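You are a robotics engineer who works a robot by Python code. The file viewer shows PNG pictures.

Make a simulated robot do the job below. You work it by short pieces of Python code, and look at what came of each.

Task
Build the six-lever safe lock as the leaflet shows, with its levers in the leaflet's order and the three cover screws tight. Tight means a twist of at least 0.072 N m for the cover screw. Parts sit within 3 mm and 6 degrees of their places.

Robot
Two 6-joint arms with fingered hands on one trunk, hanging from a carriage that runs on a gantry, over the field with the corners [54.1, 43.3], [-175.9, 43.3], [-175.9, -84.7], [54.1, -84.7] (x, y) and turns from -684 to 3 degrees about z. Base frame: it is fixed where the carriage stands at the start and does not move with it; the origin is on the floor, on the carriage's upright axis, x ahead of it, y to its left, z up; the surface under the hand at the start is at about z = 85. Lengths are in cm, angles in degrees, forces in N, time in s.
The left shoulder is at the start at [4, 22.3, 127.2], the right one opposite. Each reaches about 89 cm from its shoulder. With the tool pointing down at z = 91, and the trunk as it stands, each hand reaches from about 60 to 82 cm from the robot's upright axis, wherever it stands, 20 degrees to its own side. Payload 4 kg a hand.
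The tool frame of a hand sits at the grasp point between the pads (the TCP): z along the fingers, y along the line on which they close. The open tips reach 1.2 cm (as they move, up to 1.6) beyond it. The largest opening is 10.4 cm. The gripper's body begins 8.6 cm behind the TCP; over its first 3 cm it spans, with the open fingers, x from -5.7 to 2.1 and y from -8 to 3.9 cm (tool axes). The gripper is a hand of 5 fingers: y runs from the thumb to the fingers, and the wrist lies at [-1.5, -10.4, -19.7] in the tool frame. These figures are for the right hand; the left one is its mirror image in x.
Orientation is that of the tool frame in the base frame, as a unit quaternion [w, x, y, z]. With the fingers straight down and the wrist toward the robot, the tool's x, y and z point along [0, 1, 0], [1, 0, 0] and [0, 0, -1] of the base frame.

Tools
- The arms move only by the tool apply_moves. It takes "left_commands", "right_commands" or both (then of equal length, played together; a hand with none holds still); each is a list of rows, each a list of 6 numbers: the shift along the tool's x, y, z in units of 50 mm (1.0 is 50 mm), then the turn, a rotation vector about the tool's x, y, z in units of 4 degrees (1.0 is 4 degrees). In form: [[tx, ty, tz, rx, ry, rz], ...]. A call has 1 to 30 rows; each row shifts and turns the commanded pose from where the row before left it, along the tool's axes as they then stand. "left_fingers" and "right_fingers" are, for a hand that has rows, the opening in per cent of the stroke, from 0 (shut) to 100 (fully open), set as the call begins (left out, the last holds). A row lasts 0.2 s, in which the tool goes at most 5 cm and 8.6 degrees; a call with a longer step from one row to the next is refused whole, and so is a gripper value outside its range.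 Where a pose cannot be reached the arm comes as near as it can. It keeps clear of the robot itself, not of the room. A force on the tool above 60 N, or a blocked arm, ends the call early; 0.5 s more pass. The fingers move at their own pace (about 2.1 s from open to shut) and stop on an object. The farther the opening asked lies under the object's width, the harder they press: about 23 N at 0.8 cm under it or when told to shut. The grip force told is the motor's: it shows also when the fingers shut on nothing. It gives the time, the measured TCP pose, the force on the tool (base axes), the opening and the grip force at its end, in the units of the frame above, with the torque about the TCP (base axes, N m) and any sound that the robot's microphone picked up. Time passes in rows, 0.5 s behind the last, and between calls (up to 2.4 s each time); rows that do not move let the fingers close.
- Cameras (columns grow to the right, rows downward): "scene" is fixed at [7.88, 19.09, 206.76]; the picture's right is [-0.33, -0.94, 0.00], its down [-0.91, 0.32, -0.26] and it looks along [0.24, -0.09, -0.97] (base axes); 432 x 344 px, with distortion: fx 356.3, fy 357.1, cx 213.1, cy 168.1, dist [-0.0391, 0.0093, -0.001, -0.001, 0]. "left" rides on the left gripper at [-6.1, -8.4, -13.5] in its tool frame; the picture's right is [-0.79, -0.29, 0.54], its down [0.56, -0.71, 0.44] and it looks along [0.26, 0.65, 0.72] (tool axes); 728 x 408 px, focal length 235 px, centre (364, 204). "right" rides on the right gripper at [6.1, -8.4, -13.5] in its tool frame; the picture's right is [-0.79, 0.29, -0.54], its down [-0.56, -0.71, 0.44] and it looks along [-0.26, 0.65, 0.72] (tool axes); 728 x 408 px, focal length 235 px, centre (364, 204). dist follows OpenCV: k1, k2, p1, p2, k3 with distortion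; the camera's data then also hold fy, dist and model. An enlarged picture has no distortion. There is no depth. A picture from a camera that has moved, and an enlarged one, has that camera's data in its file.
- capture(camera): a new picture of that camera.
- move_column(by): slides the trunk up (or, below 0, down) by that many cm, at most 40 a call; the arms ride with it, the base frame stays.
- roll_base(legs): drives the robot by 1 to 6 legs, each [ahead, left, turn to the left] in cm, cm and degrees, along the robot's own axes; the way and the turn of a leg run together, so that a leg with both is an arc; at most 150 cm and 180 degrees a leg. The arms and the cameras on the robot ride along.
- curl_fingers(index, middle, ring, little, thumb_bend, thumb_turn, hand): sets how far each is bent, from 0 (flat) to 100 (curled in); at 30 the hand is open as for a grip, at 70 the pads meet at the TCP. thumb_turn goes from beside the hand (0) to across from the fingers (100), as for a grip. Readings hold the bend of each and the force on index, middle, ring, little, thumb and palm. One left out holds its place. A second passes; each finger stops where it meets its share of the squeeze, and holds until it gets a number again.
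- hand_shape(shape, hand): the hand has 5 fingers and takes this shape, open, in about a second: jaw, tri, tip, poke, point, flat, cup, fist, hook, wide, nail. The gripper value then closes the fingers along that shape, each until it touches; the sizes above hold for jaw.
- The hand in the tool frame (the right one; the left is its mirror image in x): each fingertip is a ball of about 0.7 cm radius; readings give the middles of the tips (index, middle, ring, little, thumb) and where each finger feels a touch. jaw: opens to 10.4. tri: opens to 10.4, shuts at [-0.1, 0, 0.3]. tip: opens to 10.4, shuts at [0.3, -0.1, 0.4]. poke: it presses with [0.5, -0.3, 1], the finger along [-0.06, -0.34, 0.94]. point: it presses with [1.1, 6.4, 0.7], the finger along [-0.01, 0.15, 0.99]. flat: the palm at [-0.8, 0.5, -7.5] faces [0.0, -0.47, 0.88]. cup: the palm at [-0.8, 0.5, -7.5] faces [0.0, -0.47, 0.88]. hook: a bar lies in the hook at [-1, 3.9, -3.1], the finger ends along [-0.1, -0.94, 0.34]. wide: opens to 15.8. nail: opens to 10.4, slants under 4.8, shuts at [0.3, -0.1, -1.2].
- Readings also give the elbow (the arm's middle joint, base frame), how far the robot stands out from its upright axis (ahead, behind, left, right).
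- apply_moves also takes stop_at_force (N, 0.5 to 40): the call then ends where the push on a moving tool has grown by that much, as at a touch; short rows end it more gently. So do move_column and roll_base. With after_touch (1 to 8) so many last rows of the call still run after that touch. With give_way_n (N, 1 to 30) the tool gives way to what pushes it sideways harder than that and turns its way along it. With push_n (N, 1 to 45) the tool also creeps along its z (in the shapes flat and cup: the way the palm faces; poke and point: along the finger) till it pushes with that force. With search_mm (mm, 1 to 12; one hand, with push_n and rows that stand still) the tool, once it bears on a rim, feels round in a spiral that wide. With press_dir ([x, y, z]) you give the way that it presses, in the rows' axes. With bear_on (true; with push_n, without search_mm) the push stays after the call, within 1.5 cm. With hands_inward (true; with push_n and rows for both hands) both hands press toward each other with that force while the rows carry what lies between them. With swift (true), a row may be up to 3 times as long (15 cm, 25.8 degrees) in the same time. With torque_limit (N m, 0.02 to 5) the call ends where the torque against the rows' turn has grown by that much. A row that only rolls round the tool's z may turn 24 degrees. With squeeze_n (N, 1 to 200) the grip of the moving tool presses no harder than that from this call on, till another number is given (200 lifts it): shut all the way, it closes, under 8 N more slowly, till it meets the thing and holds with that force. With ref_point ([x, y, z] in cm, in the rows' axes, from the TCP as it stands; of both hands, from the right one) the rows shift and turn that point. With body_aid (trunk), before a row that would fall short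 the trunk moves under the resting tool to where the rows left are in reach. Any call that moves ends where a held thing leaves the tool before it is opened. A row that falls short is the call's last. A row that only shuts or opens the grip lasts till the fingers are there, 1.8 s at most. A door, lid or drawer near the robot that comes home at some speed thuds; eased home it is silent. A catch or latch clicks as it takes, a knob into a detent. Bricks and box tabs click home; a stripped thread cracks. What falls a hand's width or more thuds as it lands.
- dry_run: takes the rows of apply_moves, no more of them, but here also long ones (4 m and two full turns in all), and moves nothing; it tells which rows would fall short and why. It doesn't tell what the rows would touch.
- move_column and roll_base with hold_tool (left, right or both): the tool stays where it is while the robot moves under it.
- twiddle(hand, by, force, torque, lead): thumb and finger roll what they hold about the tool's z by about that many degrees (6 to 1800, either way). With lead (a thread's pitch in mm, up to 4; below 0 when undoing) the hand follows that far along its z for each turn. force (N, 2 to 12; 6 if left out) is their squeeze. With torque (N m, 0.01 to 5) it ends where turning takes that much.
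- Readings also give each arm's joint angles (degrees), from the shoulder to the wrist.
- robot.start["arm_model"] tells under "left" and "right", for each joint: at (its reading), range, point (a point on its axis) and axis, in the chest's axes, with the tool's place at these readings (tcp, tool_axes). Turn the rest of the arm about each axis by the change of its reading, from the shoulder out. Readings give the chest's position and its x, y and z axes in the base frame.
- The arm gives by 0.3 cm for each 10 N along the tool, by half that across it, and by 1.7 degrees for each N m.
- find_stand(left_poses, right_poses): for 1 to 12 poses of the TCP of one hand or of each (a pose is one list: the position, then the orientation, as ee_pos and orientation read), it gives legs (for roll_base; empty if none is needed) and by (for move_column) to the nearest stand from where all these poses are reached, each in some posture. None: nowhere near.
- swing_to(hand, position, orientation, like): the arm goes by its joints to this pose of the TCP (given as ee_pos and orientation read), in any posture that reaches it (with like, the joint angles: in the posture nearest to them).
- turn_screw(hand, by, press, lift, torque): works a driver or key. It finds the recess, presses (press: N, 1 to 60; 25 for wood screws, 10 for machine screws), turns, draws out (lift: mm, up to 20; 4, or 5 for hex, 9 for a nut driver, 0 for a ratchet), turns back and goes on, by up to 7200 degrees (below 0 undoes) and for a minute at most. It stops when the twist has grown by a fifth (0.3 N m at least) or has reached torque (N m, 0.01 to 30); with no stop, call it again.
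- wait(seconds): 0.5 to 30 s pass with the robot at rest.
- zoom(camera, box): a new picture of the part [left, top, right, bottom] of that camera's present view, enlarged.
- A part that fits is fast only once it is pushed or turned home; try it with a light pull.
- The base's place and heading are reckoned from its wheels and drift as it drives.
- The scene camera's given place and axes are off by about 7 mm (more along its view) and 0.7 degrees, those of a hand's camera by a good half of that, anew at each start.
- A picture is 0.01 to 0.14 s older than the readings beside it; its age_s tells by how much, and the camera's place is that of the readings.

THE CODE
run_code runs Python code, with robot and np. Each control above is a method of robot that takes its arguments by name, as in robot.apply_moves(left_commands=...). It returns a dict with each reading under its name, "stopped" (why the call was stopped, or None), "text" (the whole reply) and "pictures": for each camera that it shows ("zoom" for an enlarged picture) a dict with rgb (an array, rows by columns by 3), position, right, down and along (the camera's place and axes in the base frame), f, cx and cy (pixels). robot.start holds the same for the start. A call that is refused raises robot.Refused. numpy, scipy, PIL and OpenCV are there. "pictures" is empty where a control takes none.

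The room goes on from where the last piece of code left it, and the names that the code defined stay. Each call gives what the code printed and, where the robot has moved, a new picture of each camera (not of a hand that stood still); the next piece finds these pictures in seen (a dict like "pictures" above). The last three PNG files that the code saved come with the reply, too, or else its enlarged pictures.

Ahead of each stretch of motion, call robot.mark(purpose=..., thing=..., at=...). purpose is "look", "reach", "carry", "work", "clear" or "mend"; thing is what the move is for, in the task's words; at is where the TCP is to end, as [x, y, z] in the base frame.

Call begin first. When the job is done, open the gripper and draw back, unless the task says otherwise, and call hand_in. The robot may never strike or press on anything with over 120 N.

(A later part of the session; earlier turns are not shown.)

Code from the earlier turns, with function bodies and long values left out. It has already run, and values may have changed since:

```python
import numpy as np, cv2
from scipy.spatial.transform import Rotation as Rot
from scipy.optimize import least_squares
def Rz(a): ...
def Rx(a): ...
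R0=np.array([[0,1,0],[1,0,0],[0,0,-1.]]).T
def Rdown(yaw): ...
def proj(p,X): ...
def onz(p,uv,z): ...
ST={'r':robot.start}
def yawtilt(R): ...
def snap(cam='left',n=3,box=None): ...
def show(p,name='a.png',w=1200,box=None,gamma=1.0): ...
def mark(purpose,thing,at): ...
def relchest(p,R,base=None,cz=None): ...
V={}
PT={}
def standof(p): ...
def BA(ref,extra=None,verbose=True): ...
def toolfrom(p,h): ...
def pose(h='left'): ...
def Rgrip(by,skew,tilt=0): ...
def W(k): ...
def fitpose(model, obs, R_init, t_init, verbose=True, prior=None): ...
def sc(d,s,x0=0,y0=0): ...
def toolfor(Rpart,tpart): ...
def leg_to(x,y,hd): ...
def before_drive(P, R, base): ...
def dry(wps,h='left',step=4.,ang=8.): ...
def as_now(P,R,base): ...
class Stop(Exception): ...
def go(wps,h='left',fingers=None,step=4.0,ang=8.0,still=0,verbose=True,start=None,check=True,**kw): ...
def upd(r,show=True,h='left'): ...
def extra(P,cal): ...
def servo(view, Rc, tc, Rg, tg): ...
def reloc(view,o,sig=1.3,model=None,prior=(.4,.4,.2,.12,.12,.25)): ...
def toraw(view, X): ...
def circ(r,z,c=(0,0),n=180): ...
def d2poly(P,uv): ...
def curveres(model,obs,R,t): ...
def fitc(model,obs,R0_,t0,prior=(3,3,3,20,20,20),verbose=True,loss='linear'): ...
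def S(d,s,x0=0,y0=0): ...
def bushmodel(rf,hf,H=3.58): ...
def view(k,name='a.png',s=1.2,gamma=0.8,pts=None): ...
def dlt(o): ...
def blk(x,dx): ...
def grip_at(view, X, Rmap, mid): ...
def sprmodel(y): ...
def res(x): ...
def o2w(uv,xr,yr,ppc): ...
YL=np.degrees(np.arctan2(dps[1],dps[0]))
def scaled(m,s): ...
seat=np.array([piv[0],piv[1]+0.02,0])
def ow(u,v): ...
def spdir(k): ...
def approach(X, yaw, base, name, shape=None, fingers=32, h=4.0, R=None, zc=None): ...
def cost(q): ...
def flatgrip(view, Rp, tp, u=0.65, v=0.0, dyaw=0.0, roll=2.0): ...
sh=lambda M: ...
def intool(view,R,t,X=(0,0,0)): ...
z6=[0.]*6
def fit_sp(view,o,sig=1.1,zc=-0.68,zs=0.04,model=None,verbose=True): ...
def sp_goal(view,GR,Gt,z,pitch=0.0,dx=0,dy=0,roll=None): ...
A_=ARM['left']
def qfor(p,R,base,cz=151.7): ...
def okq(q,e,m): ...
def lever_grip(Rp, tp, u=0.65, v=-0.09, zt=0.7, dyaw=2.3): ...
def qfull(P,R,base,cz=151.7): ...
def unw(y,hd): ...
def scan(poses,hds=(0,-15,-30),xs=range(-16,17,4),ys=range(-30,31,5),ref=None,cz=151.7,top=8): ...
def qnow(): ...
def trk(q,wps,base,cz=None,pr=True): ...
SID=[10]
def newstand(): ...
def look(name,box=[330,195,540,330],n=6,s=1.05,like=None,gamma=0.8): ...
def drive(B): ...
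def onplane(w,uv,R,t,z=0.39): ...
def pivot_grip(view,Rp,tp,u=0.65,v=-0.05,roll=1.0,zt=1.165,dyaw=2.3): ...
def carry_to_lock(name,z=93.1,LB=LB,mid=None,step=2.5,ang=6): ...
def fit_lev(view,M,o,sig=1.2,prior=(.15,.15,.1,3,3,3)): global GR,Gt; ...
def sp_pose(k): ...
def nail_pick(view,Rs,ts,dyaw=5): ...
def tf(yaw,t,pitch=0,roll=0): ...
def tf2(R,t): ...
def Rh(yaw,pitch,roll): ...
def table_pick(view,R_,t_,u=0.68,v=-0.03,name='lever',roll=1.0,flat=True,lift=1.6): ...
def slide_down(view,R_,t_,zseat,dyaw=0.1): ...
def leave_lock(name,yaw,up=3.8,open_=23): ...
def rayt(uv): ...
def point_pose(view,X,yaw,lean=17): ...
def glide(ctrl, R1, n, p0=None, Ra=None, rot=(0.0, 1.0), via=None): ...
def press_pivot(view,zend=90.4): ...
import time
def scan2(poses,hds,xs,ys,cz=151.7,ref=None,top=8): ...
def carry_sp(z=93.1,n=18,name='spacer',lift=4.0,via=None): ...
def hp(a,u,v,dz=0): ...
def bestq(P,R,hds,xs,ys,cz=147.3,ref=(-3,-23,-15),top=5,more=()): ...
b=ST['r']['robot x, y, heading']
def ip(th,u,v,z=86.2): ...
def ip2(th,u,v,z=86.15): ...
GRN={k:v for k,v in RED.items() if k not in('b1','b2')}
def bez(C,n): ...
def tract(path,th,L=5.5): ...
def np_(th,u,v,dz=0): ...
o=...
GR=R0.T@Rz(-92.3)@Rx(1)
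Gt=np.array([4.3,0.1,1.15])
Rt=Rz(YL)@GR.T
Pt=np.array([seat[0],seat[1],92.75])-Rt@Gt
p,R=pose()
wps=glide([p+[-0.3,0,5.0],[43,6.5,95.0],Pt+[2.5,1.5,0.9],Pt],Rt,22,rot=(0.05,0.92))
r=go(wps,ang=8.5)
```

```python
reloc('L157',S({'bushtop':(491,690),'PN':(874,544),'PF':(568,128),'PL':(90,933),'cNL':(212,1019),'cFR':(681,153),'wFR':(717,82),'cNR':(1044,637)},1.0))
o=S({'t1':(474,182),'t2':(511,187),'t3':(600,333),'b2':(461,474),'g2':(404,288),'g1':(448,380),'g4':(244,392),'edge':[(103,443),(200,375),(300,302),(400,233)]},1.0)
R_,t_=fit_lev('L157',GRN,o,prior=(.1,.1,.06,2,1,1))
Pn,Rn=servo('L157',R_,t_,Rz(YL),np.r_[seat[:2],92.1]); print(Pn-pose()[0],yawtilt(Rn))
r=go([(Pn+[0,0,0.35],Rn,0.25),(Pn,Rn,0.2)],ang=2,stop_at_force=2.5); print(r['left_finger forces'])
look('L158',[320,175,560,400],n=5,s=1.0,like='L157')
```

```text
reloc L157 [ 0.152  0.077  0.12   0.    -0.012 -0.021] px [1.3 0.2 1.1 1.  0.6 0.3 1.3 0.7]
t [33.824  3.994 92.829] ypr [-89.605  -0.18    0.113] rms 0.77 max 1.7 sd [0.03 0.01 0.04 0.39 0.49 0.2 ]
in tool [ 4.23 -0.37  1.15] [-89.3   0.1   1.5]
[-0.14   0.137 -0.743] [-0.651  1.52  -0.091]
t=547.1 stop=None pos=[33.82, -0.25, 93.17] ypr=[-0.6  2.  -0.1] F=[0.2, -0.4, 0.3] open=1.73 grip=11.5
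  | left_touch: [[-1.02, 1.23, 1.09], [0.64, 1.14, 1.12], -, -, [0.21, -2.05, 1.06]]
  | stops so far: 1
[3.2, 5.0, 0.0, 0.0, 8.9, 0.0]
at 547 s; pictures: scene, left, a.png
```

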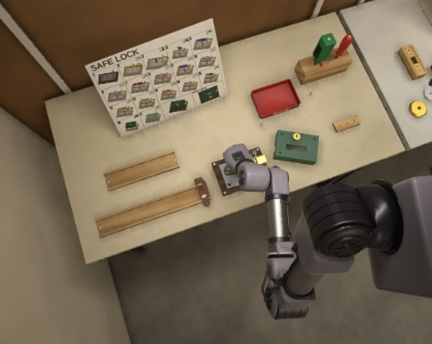

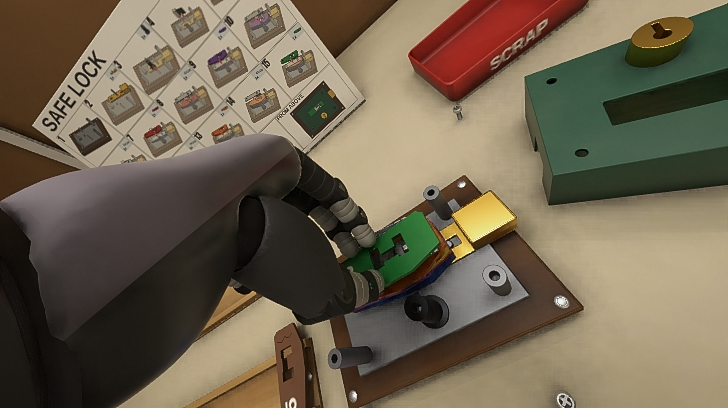

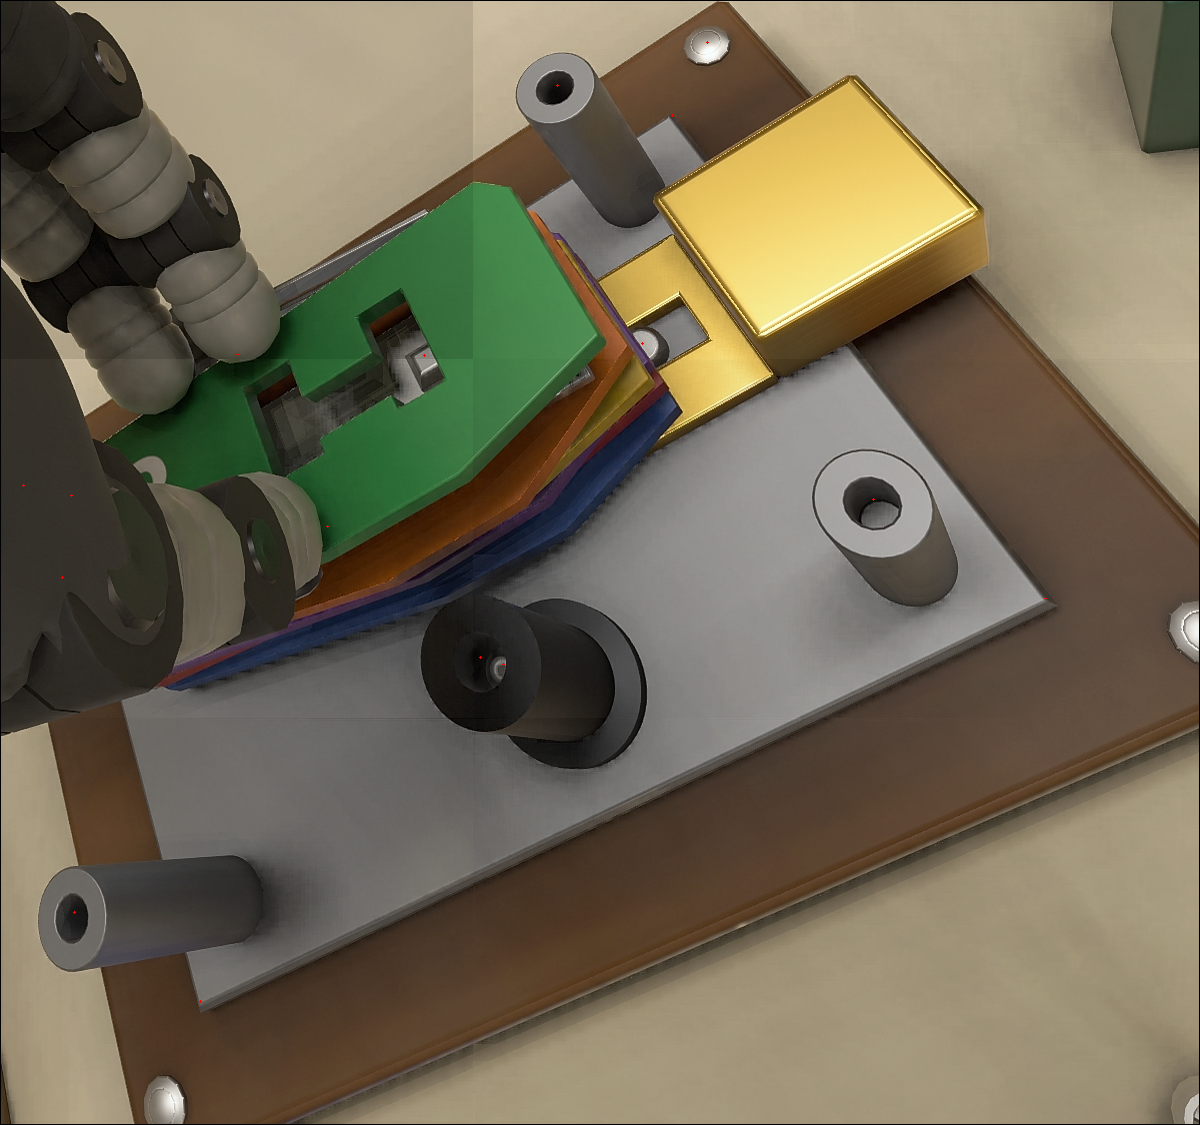

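```python
reloc('L158',S({'bushtop':(481,662),'PN':(872,503),'PF':(555,88),'PL':(72,918),'cNL':(201,1005),'cFR':(671,117),'wFR':(707,45),'cNR':(1047,600),'wNL':(165,1102),'stump':(425,361)},1.0))
R_,t_=fit_lev('L158',GRN,o,prior=(.1,.1,.06,2,1,1))
print('stump in lever',R_.T@(PT['stump']-t_),'piv',R_.T@(PT['piv']-t_))
Pn,Rn=servo('L158',R_,t_,Rz(YL-0.1),np.r_[seat[:2],92.1]); print(Pn-pose()[0],yawtilt(Rn))
if np.linalg.norm((Pn-pose()[0])[:2])>0.3: raise Stop('large')
r=go([(Pn+[0,0,-0.05],Rn,0.15),(Pn+[0,0,-1.2],Rn,0.19)],ang=2,stop_at_force=2.5); print(r['left_fingertips'],r['left_finger forces'])
look('L159',[320,175,560,400],n=5,s=1.0,like='L158')
```

```text
reloc L158 [ 0.191  0.043  0.123  0.089  0.1   -0.052] px [1.5 1.1 1.6 2.6 1.2 0.6 1.2 1.7 4.  2.6]
t [33.668  4.191 92.172] ypr [-90.032   0.015  -0.543] rms 0.76 max 1.8 sd [0.03 0.01 0.04 0.39 0.49 0.2 ]
in tool [ 4.23 -0.37  1.16] [-89.3   0.    1.5]
stump in lever [ 6.804  0.053 -0.389] piv [ 0.074  0.042 -0.323]
[ 0.027 -0.054 -0.067] [-0.696  1.381 -0.128]
t=549.2 stop=stopped in row 8 (left hand): the force on the tool changed by as much as was asked; the commanded pose now lies on the row's line, as far along as the tool got pos=[33.96, -0.23, 92.19] ypr=[-0.7  1.5 -0.3] F=[0.1, 0.1, 1.0] open=1.67 grip=11.7
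  | left_touch: [[-0.96, 1.09, 1.11], [0.67, 1.22, 1.05], -, -, [0.34, -2.16, 1.01]]
  | stops so far: 1
  | stopped in row 8 (left hand): the force on the tool changed by as much as was asked; the commanded pose now lies on the row's line, as far along as the tool got
[[-0.73, 1.15, 0.27], [0.94, 1.37, 0.39], [2.75, -0.51, -6.49], [4.33, -0.76, -7.03], [-0.04, -1.99, 0.29]] [3.2, 6.4, 0.1, 0.0, 9.2, 0.0]
at 549 s; pictures: scene, left, a.png
```

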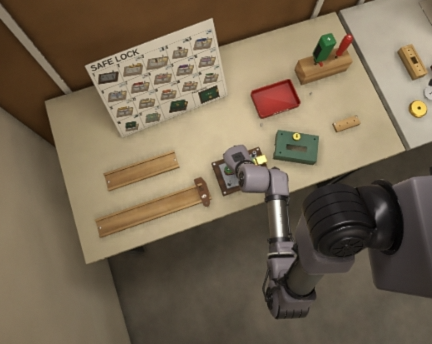

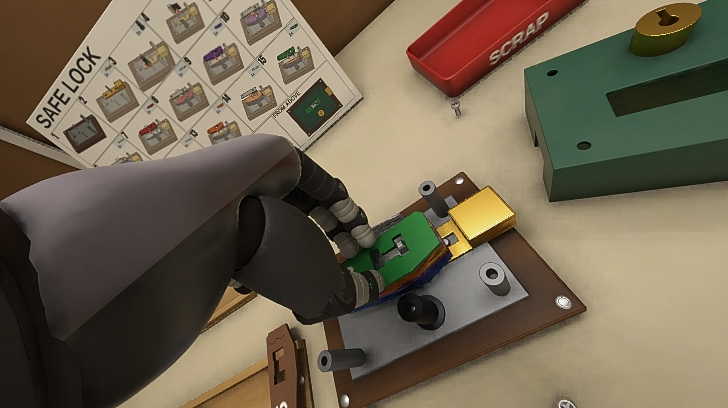

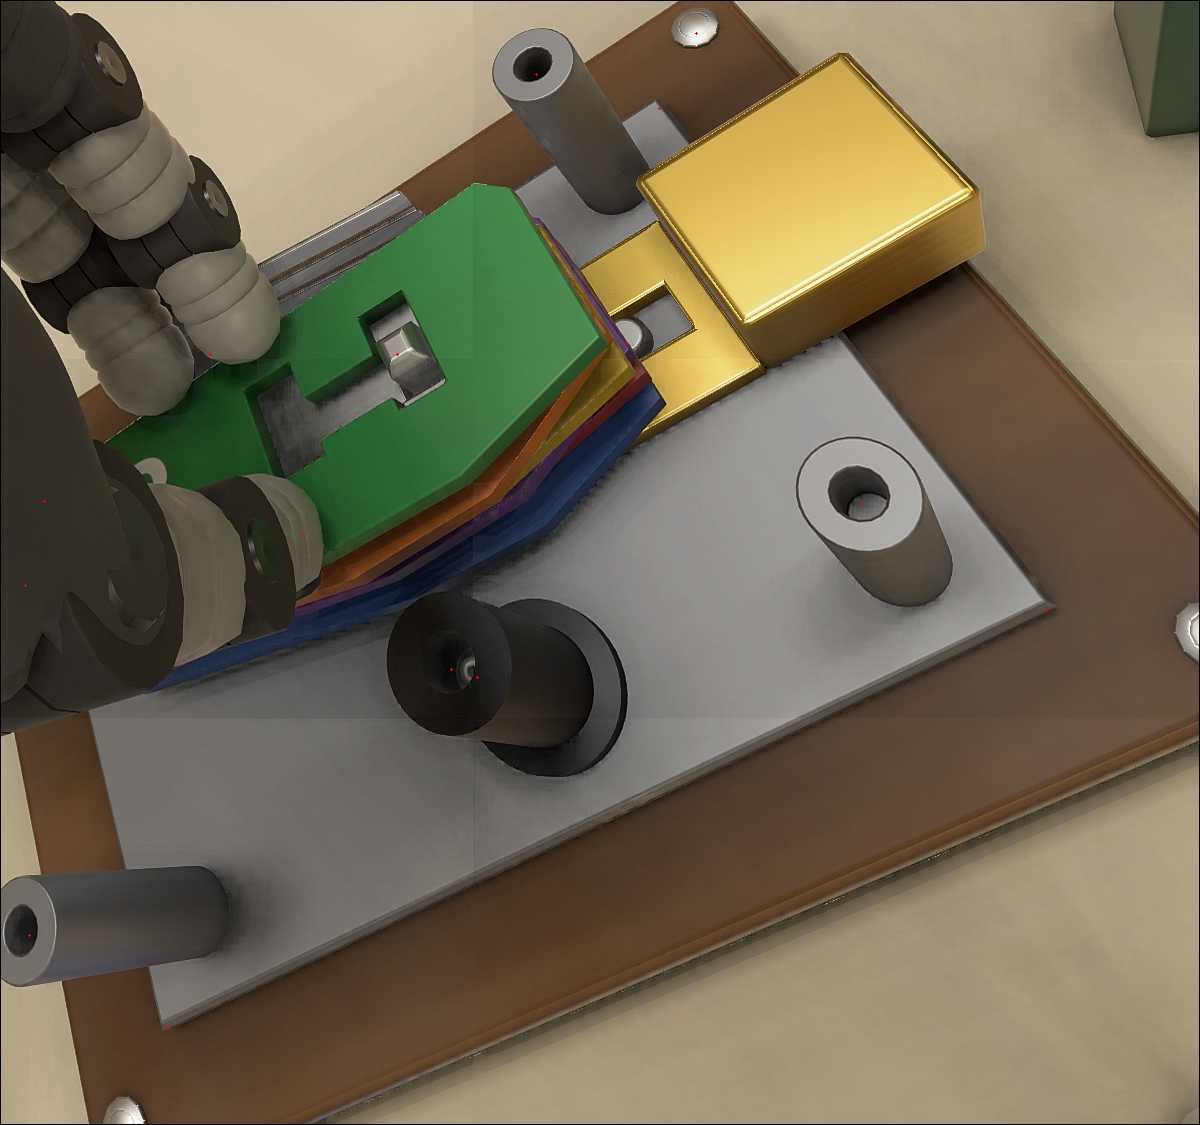

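```python
reloc('L159',S({'bushtop':(449,663),'PN':(859,493),'PF':(533,65),'PL':(21,930),'cNL':(163,1025),'cFR':(659,100),'wFR':(695,27),'cNR':(1047,601),'stump':(394,346)},1.0))
o=S({'t1':(476,183),'t2':(513,188),'t3':(602,335),'b2':(463,476),'g2':(404,289),'g1':(448,381),'g4':(245,393),'edge':[(105,443),(200,376),(300,304),(400,235)]},1.0)
R_,t_=fit_lev('L159',GRN,o,prior=(.1,.1,.06,2,1,1))
print('stump in lever',R_.T@(PT['stump']-t_),'piv',R_.T@(PT['piv']-t_))
```

```text
reloc L159 [ 0.135  0.092 -0.046  0.019 -0.047 -0.083] px [1.7 1.  1.  1.4 0.4 1.9 0.9 0.5 0.7]
t [33.735  4.118 91.201] ypr [-90.262  -0.194   0.244] rms 0.81 max 1.8 sd [0.03 0.01 0.04 0.39 0.49 0.2 ]
in tool [ 4.22 -0.39  1.15] [-89.4  -0.1   1.5]
stump in lever [6.732 0.011 0.557] piv [ 0.003 -0.025  0.648]
at 549 s; pictures: none, as the robot has not moved
```

```python
bd=ST['r']['left_bend']; print(bd); p,R=pose(); mark('clear','green lever',p+[0,0,3])
r=upd(robot.curl_fingers(index=bd[0]-2.5,middle=bd[1]-2.5,thumb_bend=bd[4]-2.5,hand='left')); print(r['left_fingertips'],r['left_finger forces'],r['left_bend'])
f=r['left_finger forces']
if max(f[0],f[1],f[4])<2.0:
    r=go([(p+[0,0,0.5],R,0.5),(p+[0,1.0,2.6],R,1.2)]); print(r['left_finger forces'])
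look('L160',[320,175,560,400],n=5,s=1.0,like='L159')
```

```text
[68.0, 66.0, 100.0, 100.0, 60.0, 100.0]
t=550.5 stop=None pos=[33.97, -0.22, 92.24] ypr=[-0.7  1.5 -0.2] F=[-0.81, 0.01, 1.19] open=2.5 grip=1.1
  | left_touch: [-, [1.27, 1.69, 0.94], -, -, -]
  | stops so far: 1
[[-0.7, 1.59, 0.31], [1.06, 1.55, 0.41], [2.63, -0.4, -6.57], [4.33, -0.76, -7.03], [0.16, -2.31, 0.25]] [0.0, 1.9, 0.1, 0.1, 0.1, 0.0] [65.0, 64.0, 100.0, 100.0, 57.0, 100.0]
t=551.6 stop=None pos=[33.91, 0.81, 94.94] ypr=[-0.7  1.5 -0.3] F=[0.2, 0.0, -0.5] open=2.29 grip=0.1
  | stops so far: 1
[0.0, 0.0, 0.0, 0.0, 0.1, 0.1]
at 552 s; pictures: scene, left, a.png
```

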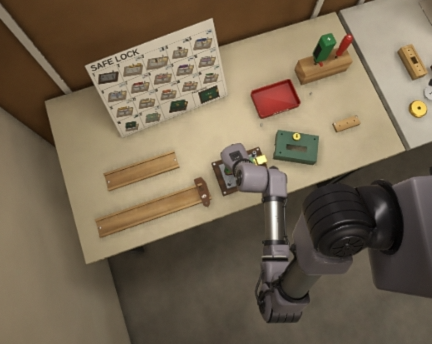

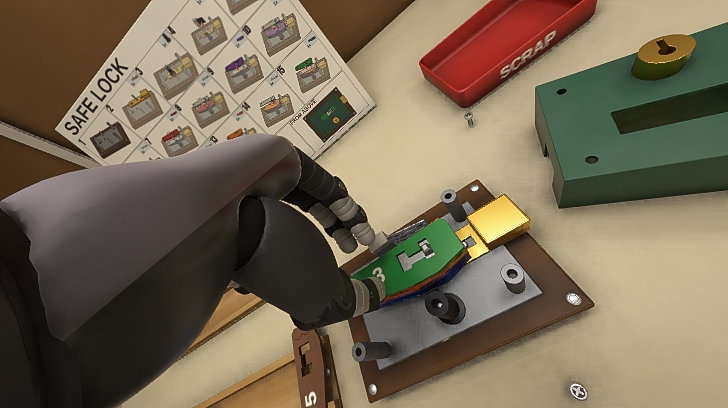

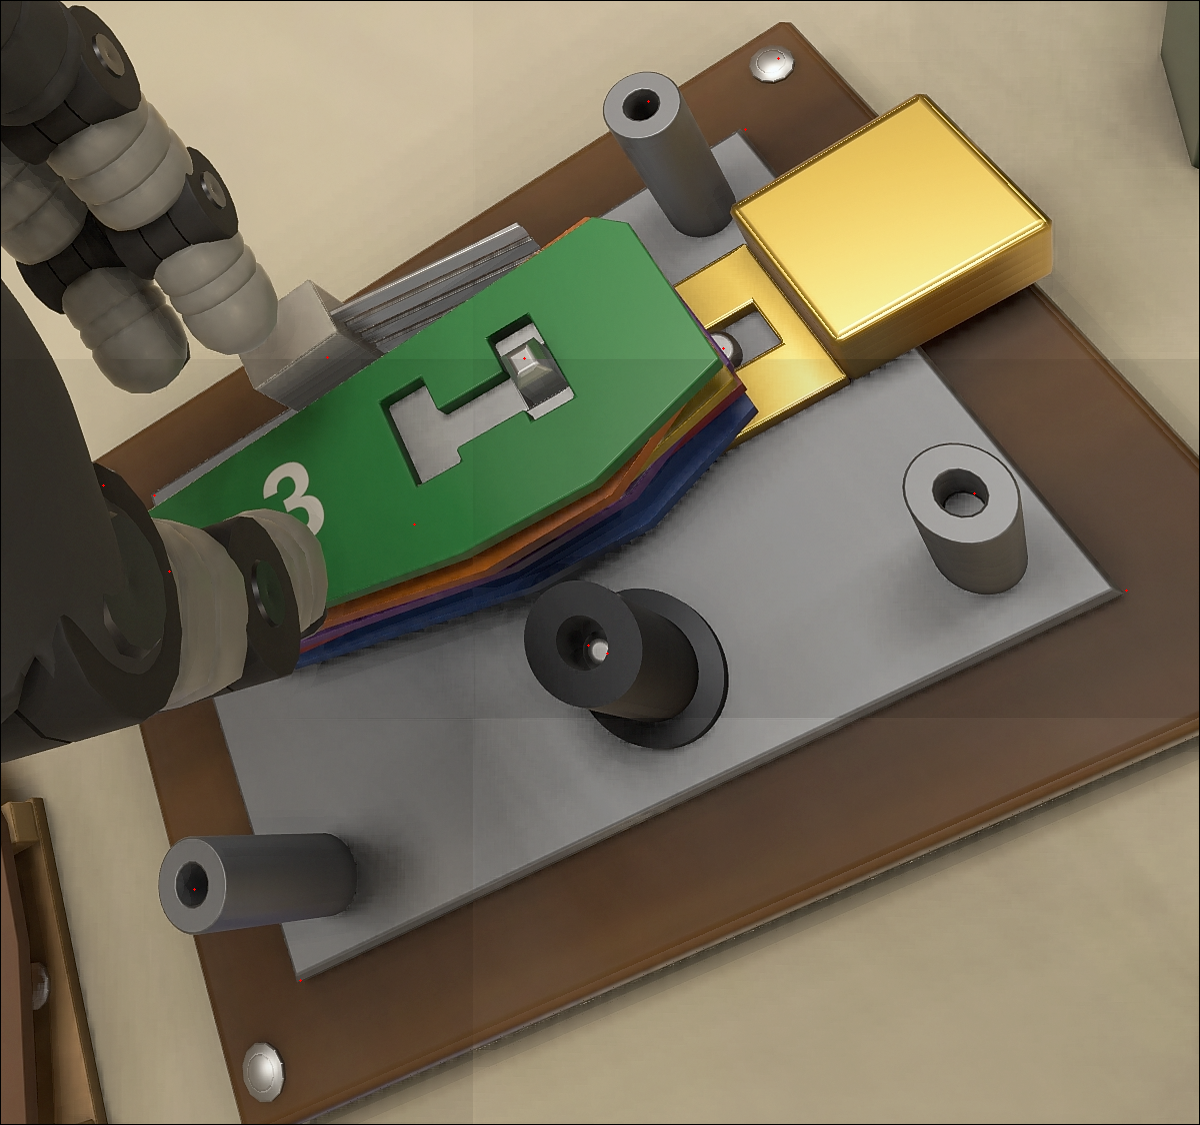

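```python
reloc('L160',S({'bushtop':(583,643),'PN':(961,493),'PF':(642,104),'PL':(192,885),'cNL':(298,977),'cFR':(738,132),'wFR':(772,64),'cNR':(1114,587),'wNL':(264,1072),'stump':(524,360)},1.0))
w=W('L160')
o=S({'t1':(594,217),'t2':(628,223),'t3':(720,360),'b2':(595,482),'g2':(530,313),'g1':(576,399),'g4':(381,402),'g3':(418,485),'edge':[(152,510),(300,412),(450,313)]},1.0)
R_,t_=fitc(GRN,[(w,o,1.2)],Rz(YL),np.r_[seat[:2],91.03],prior=(.1,.1,1,10,5,6))
for k,uv in (('spA',(254,390)),('spC',(309,280)),('spD',(333,327)),('spLt',(519,226))): print(k,np.ravel(onz(w,uv,91.68)).round(2),PT[k].round(2))
look('L161',[440,20,728,230],n=4,s=1.1,like='L160')
V['S40']=snap('scene',5,box=[262,115,335,178]); V['S40']['stand']=SID[0]; show(V['S40'],'b.png',w=1100)
```

```text
reloc L160 [ 0.046  0.002  0.112 -0.053  0.001 -0.146] px [0.5 1.  1.3 2.1 1.3 1.3 1.5 1.4 1.5 4.4]
t [33.819  4.138 90.983] ypr [-90.791   0.056   2.118] rms 0.94 max 1.9 sd [0.04 0.01 0.08 0.62 0.79 0.26]
spA [35.76  1.62 91.68] [35.8   1.53 91.7 ]
spC [37.   -0.09 91.68] [36.95 -0.22 91.7 ]
spD [35.96 -0.13 91.68] [35.79 -0.22 91.68]
spLt [35.68 -3.65 91.68] [35.46 -3.69 91.66]
at 552 s; pictures: a.png, b.png
```

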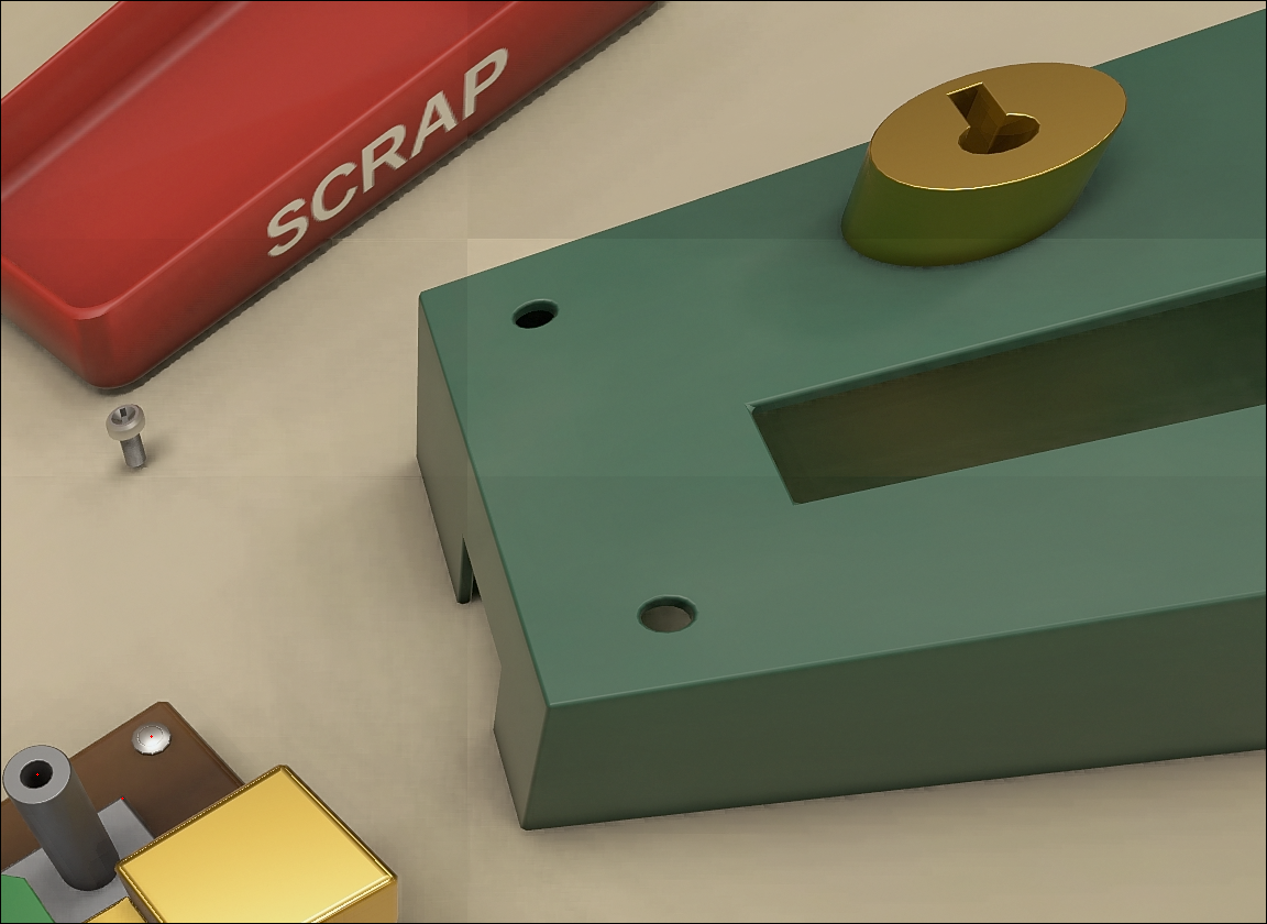

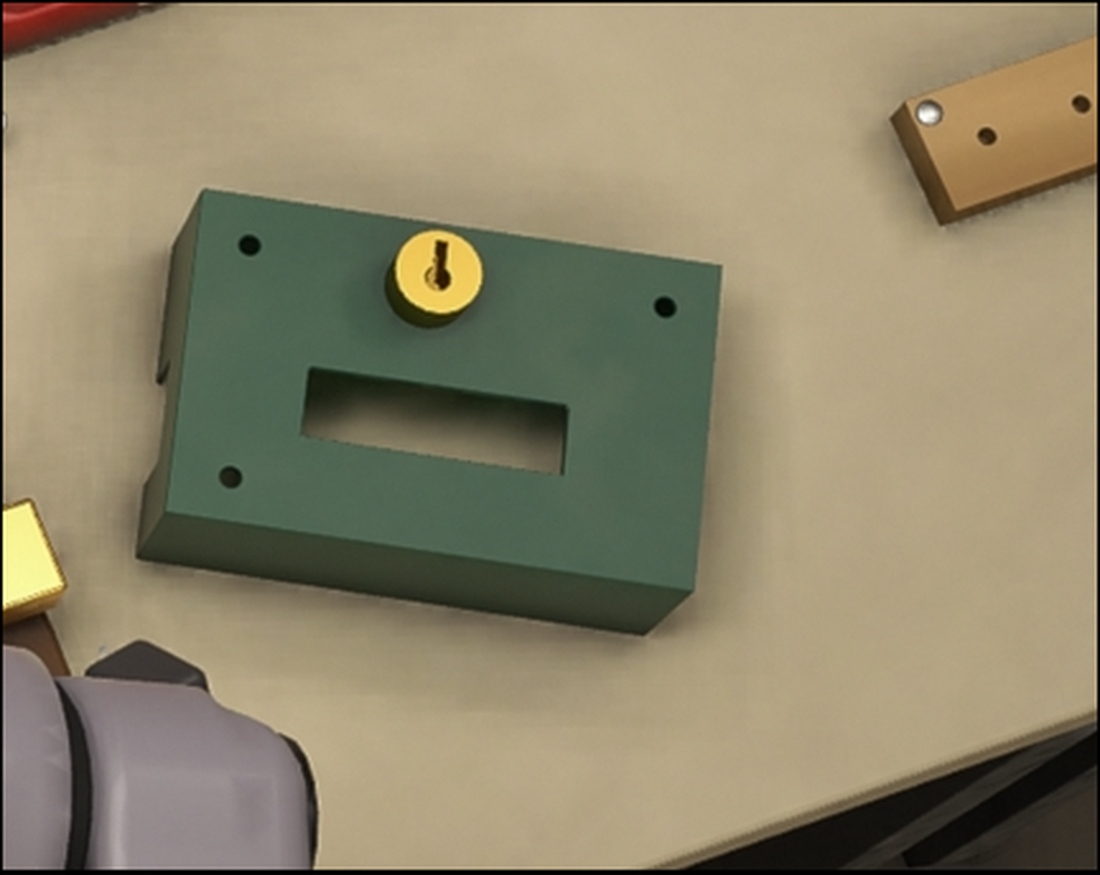

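```python
wa=W('L161'); wb=W('S40')
oa=S({'PN':(535,314),'PF':(667,614),'kNR':(420,293),'kFR':(548,707),'bFR':(522,830),'bNR':(417,457),'wiNR':(748,404),'wiFR':(793,504),'boss':(998,126),'nN':(459,602),'nF':(494,732)},1.1)
sb=1100/wb['rgb'].shape[1]
ob=S({'PN':(249,245),'PF':(230,477),'PL':(665,307),'kNR':(204,189),'kNL':(722,265),'kFL':(694,589),'kFR':(168,512),'bFR':(136,557),'bFL':(645,636),'wiNR':(309,367),'wiFR':(301,435),'wiNL':(570,405),'wiFL':(563,475),'boss':(438,272)},sb)
O=np.array([32.72,-0.64,0])
def covmodel(g):
    x0,x1,y0,y1,H,wx0,wx1,wy0,wy1,hb,n0,n1=g
    M={k:np.r_[PT[k][:2]-O[:2],0] for k in('PN','PF','PL')}
    M.update(kNR=[x0,y0,0],kNL=[x0,y1,0],kFL=[x1,y1,0],kFR=[x1,y0,0],bNR=[x0,y0,-H],bNL=[x0,y1,-H],bFL=[x1,y1,-H],bFR=[x1,y0,-H],
             wiNR=[wx0,wy0,0],wiFR=[wx1,wy0,0],wiNL=[wx0,wy1,0],wiFL=[wx1,wy1,0],boss=np.r_[PT['key'][:2]-O[:2],hb],nN=[n0,y0,-H],nF=[n1,y0,-H])
    return {k:np.array(v,float) for k,v in M.items()}
def res(x):
    M=covmodel(x[4:16]); R=Rz(x[3]); out=[]
    for w,o,sg,d in ((wa,oa,1.5,np.zeros(3)),(wb,ob,1.2,np.r_[x[16:18],0])):
        for k,uv in o.items(): out+=list((proj(w,[R@M[k]+x[:3]+d])[0]-np.array(uv))/sg)
    return np.r_[out,(x[2]-x[8]-85.25)/0.1,x[16:18]/0.5]
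s=least_squares(res,[34.5,-21.5,90,150,-4.8,4.8,-7.3,7.3,4.8,0,2,-3.5,3.5,1.3,-1,3,0,0]); print(s.x.round(2),np.sqrt(np.mean(s.fun**2)))
COV=covmodel(s.x[4:16]); Rc0=Rz(s.x[3]); tc0=s.x[:3].copy()
for k,v in COV.items(): print(k,(v+O).round(2))
print(np.abs(s.fun).round(1))
print(onplane(wa,np.array([(870,160),(1126,100),(1040,63),(940,189)])/1.1,Rc0,tc0,s.x[13])-COV['boss'])
print(onplane(wa,np.array([(637,614),(697,614),(667,596),(667,632)])/1.1,Rc0,tc0,0)-COV['PF'])
```

```text
[ 33.9  -21.63  90.14 151.37  -4.81   4.66  -7.28   7.18   4.78  -0.11   1.93  -3.84   3.38   1.42  -0.7    2.49   0.02  -0.02] 0.46979806911129723
PN [29.38 -6.42  0.  ]
PF [36.15 -6.26  0.  ]
PL [29.44  5.13  0.  ]
kNR [27.91 -7.92  0.  ]
kNL [27.91  6.54  0.  ]
kFL [37.38  6.54  0.  ]
kFR [37.38 -7.92  0.  ]
bNR [27.91 -7.92 -4.78]
bNL [27.91  6.54 -4.78]
bFL [37.38  6.54 -4.78]
bFR [37.38 -7.92 -4.78]
wiNR [32.61 -4.48  0.  ]
wiFR [34.65 -4.48  0.  ]
wiNL [32.61  2.74  0.  ]
wiFL [34.65  2.74  0.  ]
boss [29.91 -1.44  1.42]
nN [32.02 -7.92 -4.78]
nF [35.21 -7.92 -4.78]
[1.3 0.  0.5 0.4 0.4 0.  0.1 0.7 0.4 0.4 0.4 0.3 0.7 0.7 0.8 0.3 0.9 0.4 0.4 0.1 0.5 0.1 0.6 0.  0.1 0.  0.5 0.7 0.4 0.4 0.  0.1 0.  0.5 1.  0.4 0.2 0.7 0.
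 0.  0.2 0.6 0.1 0.  0.  0.3 0.1 0.2 0.6 0.1 1.1 0.  0. ]
[[-0.134 -1.23  -0.004]
 [ 0.306  1.09  -0.004]
 [-0.924  0.69  -0.004]
 [ 0.866 -0.8   -0.004]]
[[-0.11  -0.311  0.   ]
 [ 0.09   0.329  0.   ]
 [-0.33   0.089  0.   ]
 [ 0.3   -0.061  0.   ]]
at 552 s; pictures: none, as the robot has not moved
```

```python
t0=time.time()
cp=np.array([33.9,-21.6,89.0]); lp=np.array([32.65,-0.7,91.2])
print('pick 151'); bestq(cp,Rdown(151.4),(3,-10),range(-16,13,4),range(-84,-50,4),ref=(-3,-23,-15),top=5); print(time.time()-t0)
print('pick -29 & place -180, one stand'); bestq(cp,Rdown(-28.6),(-45,-60,-75),range(-24,9,4),range(-40,1,4),ref=(-3,-23,-15),top=6,more=[(lp,Rdown(-180)),(lp+[0,0,6],Rdown(-180))]); print(time.time()-t0)
```

```text
pick 151
(20, (-16, -64, -10), 0, [[38.0, 16.0, 24.0, -6.0, -95.0, 149.0]])
(22, (-8, -72, 3), 0, [[37.0, 12.0, 26.0, -14.0, -93.0, 141.0]])
(19, (-12, -72, -10), 0, [[29.0, 24.0, 33.0, -1.0, -96.0, 144.0]])
(25, (-8, -80, -10), 0, [[27.0, 31.0, 29.0, 4.0, -90.0, 138.0]])
(25, (-4, -84, -10), 0, [[19.0, 36.0, 36.0, 10.0, -90.0, 136.0]])
7.92484712600708
pick -29 & place -180, one stand
(24, (-16, -28, -45), 11, [[-30.0, 20.0, 105.0, -2.0, -41.0, 33.0], [-22.0, 56.0, 62.0, -100.0, 91.0, 14.0], [-36.0, 70.0, 74.0, -83.0, 85.0, 19.0]])
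(22, (-16, -32, -45), 8, [[-36.0, 27.0, 105.0, -1.0, -35.0, 40.0], [-26.0, 59.0, 59.0, -96.0, 88.0, 8.0], [-44.0, 74.0, 71.0, -76.0, 79.0, 12.0]])
(21, (-20, -32, -45), 7, [[-31.0, 31.0, 101.0, 5.0, -36.0, 37.0], [-14.0, 57.0, 48.0, -104.0, 94.0, 3.0], [-28.0, 68.0, 60.0, -88.0, 91.0, 9.0]])
(22, (-20, -36, -45), 5, [[-37.0, 37.0, 100.0, 4.0, -29.0, 44.0], [-16.0, 58.0, 42.0, -102.0, 93.0, -4.0], [-32.0, 69.0, 56.0, -84.0, 89.0, 3.0]])
(23, (-20, -40, -45), 2, [[-43.0, 42.0, 97.0, 0.0, -22.0, 54.0], [-15.0, 59.0, 34.0, -103.0, 92.0, -11.0], [-35.0, 70.0, 50.0, -82.0, 89.0, -4.0]])
(19, (-20, -28, -45), 9, [[-26.0, 24.0, 101.0, 3.0, -41.0, 32.0], [-12.0, 54.0, 52.0, -107.0, 96.0, 8.0], [-22.0, 65.0, 64.0, -92.0, 95.0, 15.0]])
58.81376624107361
at 552 s; pictures: none, as the robot has not moved
```

```python
def track(q,poses,base,cz):
    mm=99; j2=99; j6=99; em=0; qs=[]
    for P,R in poses:
        p1,R1=relchest(P,R,base,cz); p0,Ra=A_.fk(q); v=Rot.from_matrix(Ra.T@R1).as_rotvec()
        n=int(max(np.linalg.norm(p1-p0)/6,np.degrees(np.linalg.norm(v))/15))+1
        for i in range(1,n+1):
            q,e=A_.ik(p0+(p1-p0)*i/n,Ra@Rot.from_rotvec(v*i/n).as_matrix(),q,it=12)
            mm=min(mm,A_.margin(q)); j2=min(j2,q[1]); em=max(em,e); j6=min(j6,abs(q[4]))
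            if em>0.1 or mm<3: return None
        qs.append(q.round(0).tolist())
    return mm,j2,j6,qs
t0=time.time(); out=[]
for hd in (-45,-55,-65,-75):
  for bx in range(-24,1,4):
    for by in range(-32,5,4):
        bb=(bx,by,hd)
        res_=track(qnow(),[(cp+[0,0,6],Rdown(-28.6)),(cp,Rdown(-28.6)),(cp+[0,0,7],Rdown(-28.6)),((cp+lp)/2+[0,0,8],Rdown(-104)),(lp+[0,0,6],Rdown(-180)),(lp,Rdown(-180))],bb,147.3)
        if res_: out.append((round(min(res_[0],(res_[1]+5)*2,res_[2]*1.3)),bb,[round(x) for x in res_[:3]],res_[3][1],res_[3][-1]))
out.sort(key=lambda o:-o[0]); print(time.time()-t0)
for o in out[:12]: print(o)
```

```text
6.051686525344849
(24, (-20, 0, -65), [24, 10, 29], [-8.0, 10.0, 89.0, -16.0, -54.0, 47.0], [-16.0, 49.0, 89.0, 82.0, -91.0, -120.0])
(20, (-20, -12, -55), [20, 12, 21], [-15.0, 12.0, 97.0, -10.0, -50.0, 37.0], [-17.0, 50.0, 88.0, 79.0, -95.0, -130.0])
(20, (-16, 0, -65), [24, 5, 28], [-10.0, 5.0, 93.0, -21.0, -54.0, 47.0], [-22.0, 49.0, 98.0, 82.0, -88.0, -115.0])
(19, (-24, 0, -65), [19, 13, 33], [-4.0, 15.0, 85.0, -11.0, -52.0, 46.0], [-9.0, 49.0, 79.0, 81.0, -96.0, -126.0])
(18, (-20, 4, -65), [18, 7, 45], [-1.0, 7.0, 84.0, -18.0, -54.0, 46.0], [-9.0, 44.0, 87.0, 77.0, -97.0, -118.0])
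(17, (-24, -4, -65), [17, 16, 13], [-11.0, 19.0, 90.0, -8.0, -51.0, 48.0], [-16.0, 54.0, 81.0, 86.0, -91.0, -129.0])
(15, (-16, -8, -55), [18, 3, 38], [-13.0, 3.0, 97.0, -18.0, -51.0, 35.0], [-17.0, 45.0, 96.0, 75.0, -97.0, -122.0])
(15, (-24, 4, -65), [15, 12, 46], [2.0, 12.0, 79.0, -14.0, -52.0, 45.0], [-1.0, 43.0, 76.0, 75.0, -100.0, -125.0])
(14, (-24, -12, -55), [14, 15, 29], [-11.0, 17.0, 92.0, -5.0, -49.0, 36.0], [-8.0, 48.0, 77.0, 76.0, -101.0, -136.0])
(14, (-20, -8, -55), [14, 8, 41], [-9.0, 8.0, 93.0, -13.0, -51.0, 35.0], [-10.0, 44.0, 87.0, 74.0, -101.0, -127.0])
(14, (-16, 4, -65), [21, 2, 46], [-4.0, 2.0, 87.0, -24.0, -55.0, 46.0], [-14.0, 43.0, 95.0, 76.0, -94.0, -113.0])
(13, (-20, -24, -45), [13, 17, 19], [-20.0, 18.0, 100.0, 1.0, -45.0, 28.0], [-11.0, 49.0, 80.0, 73.0, -102.0, -144.0])
at 552 s; pictures: none, as the robot has not moved
```

```python
CB=(-20,-1,-64)
cc=Rc0@np.array([(COV['kNR'][0]+COV['kFL'][0])/2,(COV['kNR'][1]+COV['kFL'][1])/2+0.05,0])+tc0; print(cc)
Rg=Rc0@Rdown(-180); Pg=cc+[0,0,-1.15]; print(Pg,yawtilt(Rg))
print(track(qnow(),[(Pg+[0,0,6],Rg),(Pg,Rg),(cp+[0,0,7],Rg),((cp+lp)/2+[0,0,8],Rdown(-104)),(lp+[0,0,6],Rdown(-180)),(lp,Rdown(-180))],CB,147.3))
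Pb,Rb=before_drive(Pg+[0,0,6.3],Rg,CB); p,R=pose(); print(Pb,yawtilt(Rb))
wps=glide([p+[1,0.5,1.5],Pb+[-3,-0.5,0.5],Pb],Rb,9); trk(qnow(),wps,b)
mark('reach','cover',Pg)
r=go(wps,fingers=100,ang=8.5)
r=drive(CB); b=ST['r']['robot x, y, heading']; print(r['left_fingertips'],r['left_joint angles'])
look('L162',[300,100,620,408],n=4,s=0.9)
```

```text
[ 33.965 -21.662  90.136]
[ 33.965 -21.662  88.986] [-28.626   0.      0.   ]
(23.179298935747397, np.float64(10.276789867711429), np.float64(29.09207882162183), [[-9.0, 12.0, 102.0, -12.0, -64.0, 43.0], [-8.0, 10.0, 90.0, -16.0, -53.0, 46.0], [-9.0, 13.0, 104.0, -12.0, -66.0, 43.0], [-38.0, 68.0, 113.0, 75.0, -29.0, -31.0], [-24.0, 64.0, 100.0, 96.0, -84.0, -115.0], [-16.0, 49.0, 89.0, 82.0, -92.0, -121.0]])
[47.841  4.272 95.286] [20.474  0.     0.   ]
q [ -9.  12. 103. -12. -65.  43.] margin 22 J2min 9 err 0.00 ymax 7 maxstep 4
t=553.9 stop=None pos=[47.86, 4.03, 95.23] ypr=[20.4 -0.1 -0.2] F=[-0.1, 0.5, 0.3] open=10.19 grip=0.0
  | stops so far: 1
t=556.7 stop=None pos=[34.33, -22.55, 95.31] ypr=[-29.4   0.    0. ] F=[0.7, -0.3, 0.4] open=10.19 grip=0.1
  | stops so far: 1
base [-19.48, -1.21, -64.8]
[[-1.07, 5.77, 0.32], [1.03, 5.9, 0.39], [2.6, -0.69, -5.45], [4.21, -1.05, -6.18], [-0.03, -6.04, 0.16]] [-9.4, 12.5, 0.0, 102.9, -12.0, -64.5, 43.0]
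at 557 s; pictures: scene, right, left, a.png
```

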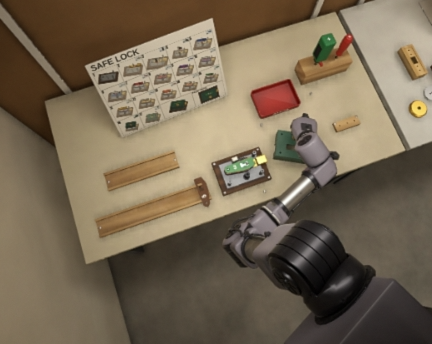

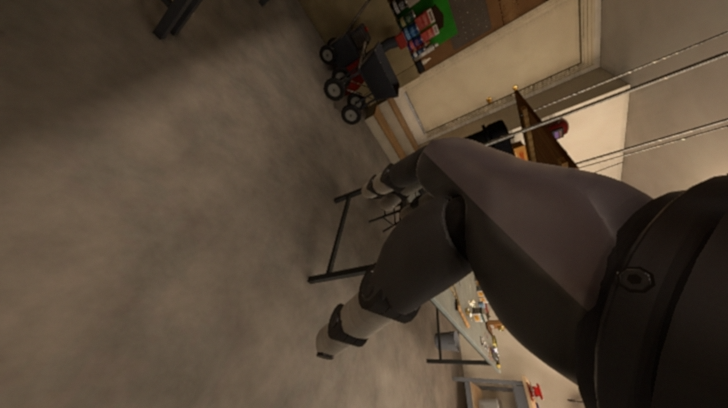

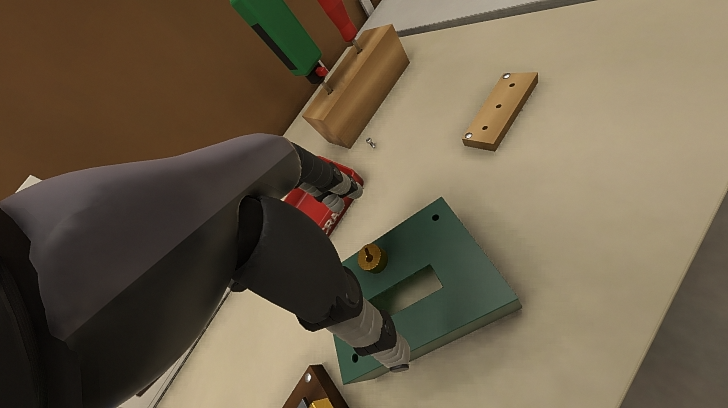

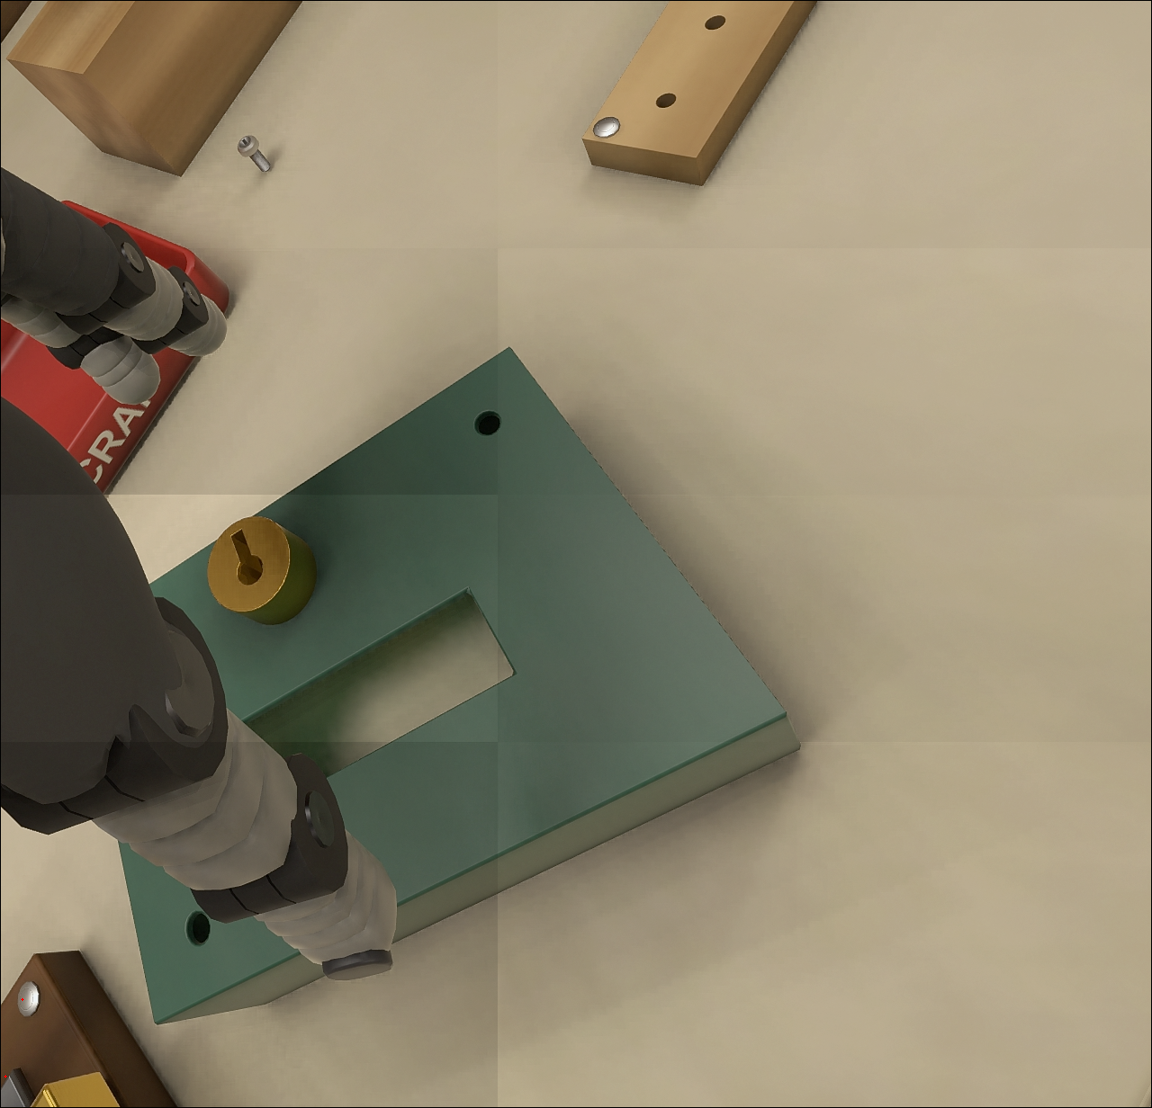

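```python
reloc('L162',S({'wFR':(28,998),'H1':(666,100),'H2':(714,22),'Hs1':(606,127)},0.9))
w=W('L162')
o=S({'PL':(488,423),'PF':(198,928),'kNL':(510,347),'kFL':(786,713),'bFL':(801,748),'kFR':(155,1023),'bFR':(269,1003),'wiNL':(469,589),'wiFL':(517,674),'boss':(249,567)},0.9)
Rc1,tc1=fitc(COV,[(w,o,1.2)],Rc0,tc0,prior=(1,1,.5,5,2,2))
for k,uv in o.items(): print(k,(proj(w,[Rc1@COV[k]+tc1])[0]-uv).round(1),end=' ')
look('L163',[215,0,425,160],n=5,s=1.1,like='L162')
```

```text
reloc L162 [ 0.002  0.033  0.174 -0.005 -0.005 -0.041] px [0.1 0.2 1.  0.9]
t [ 33.809 -21.713  90.233] ypr [151.467  -0.034   0.164] rms 1.10 max 2.5 sd [0.01 0.01 0.02 0.15 0.2  0.07]
PL [2.7 1.3] PF [1.3 1.5] kNL [-1.5  0.3] kFL [-1.   1.4] bFL [ 0.9 -0.8] kFR [0.6 0.8] bFR [-1.1 -0.2] wiNL [-0.5 -0.7] wiFL [-1.5 -1. ] boss [ 0.2 -3. ]
at 557 s; pictures: a.png
```

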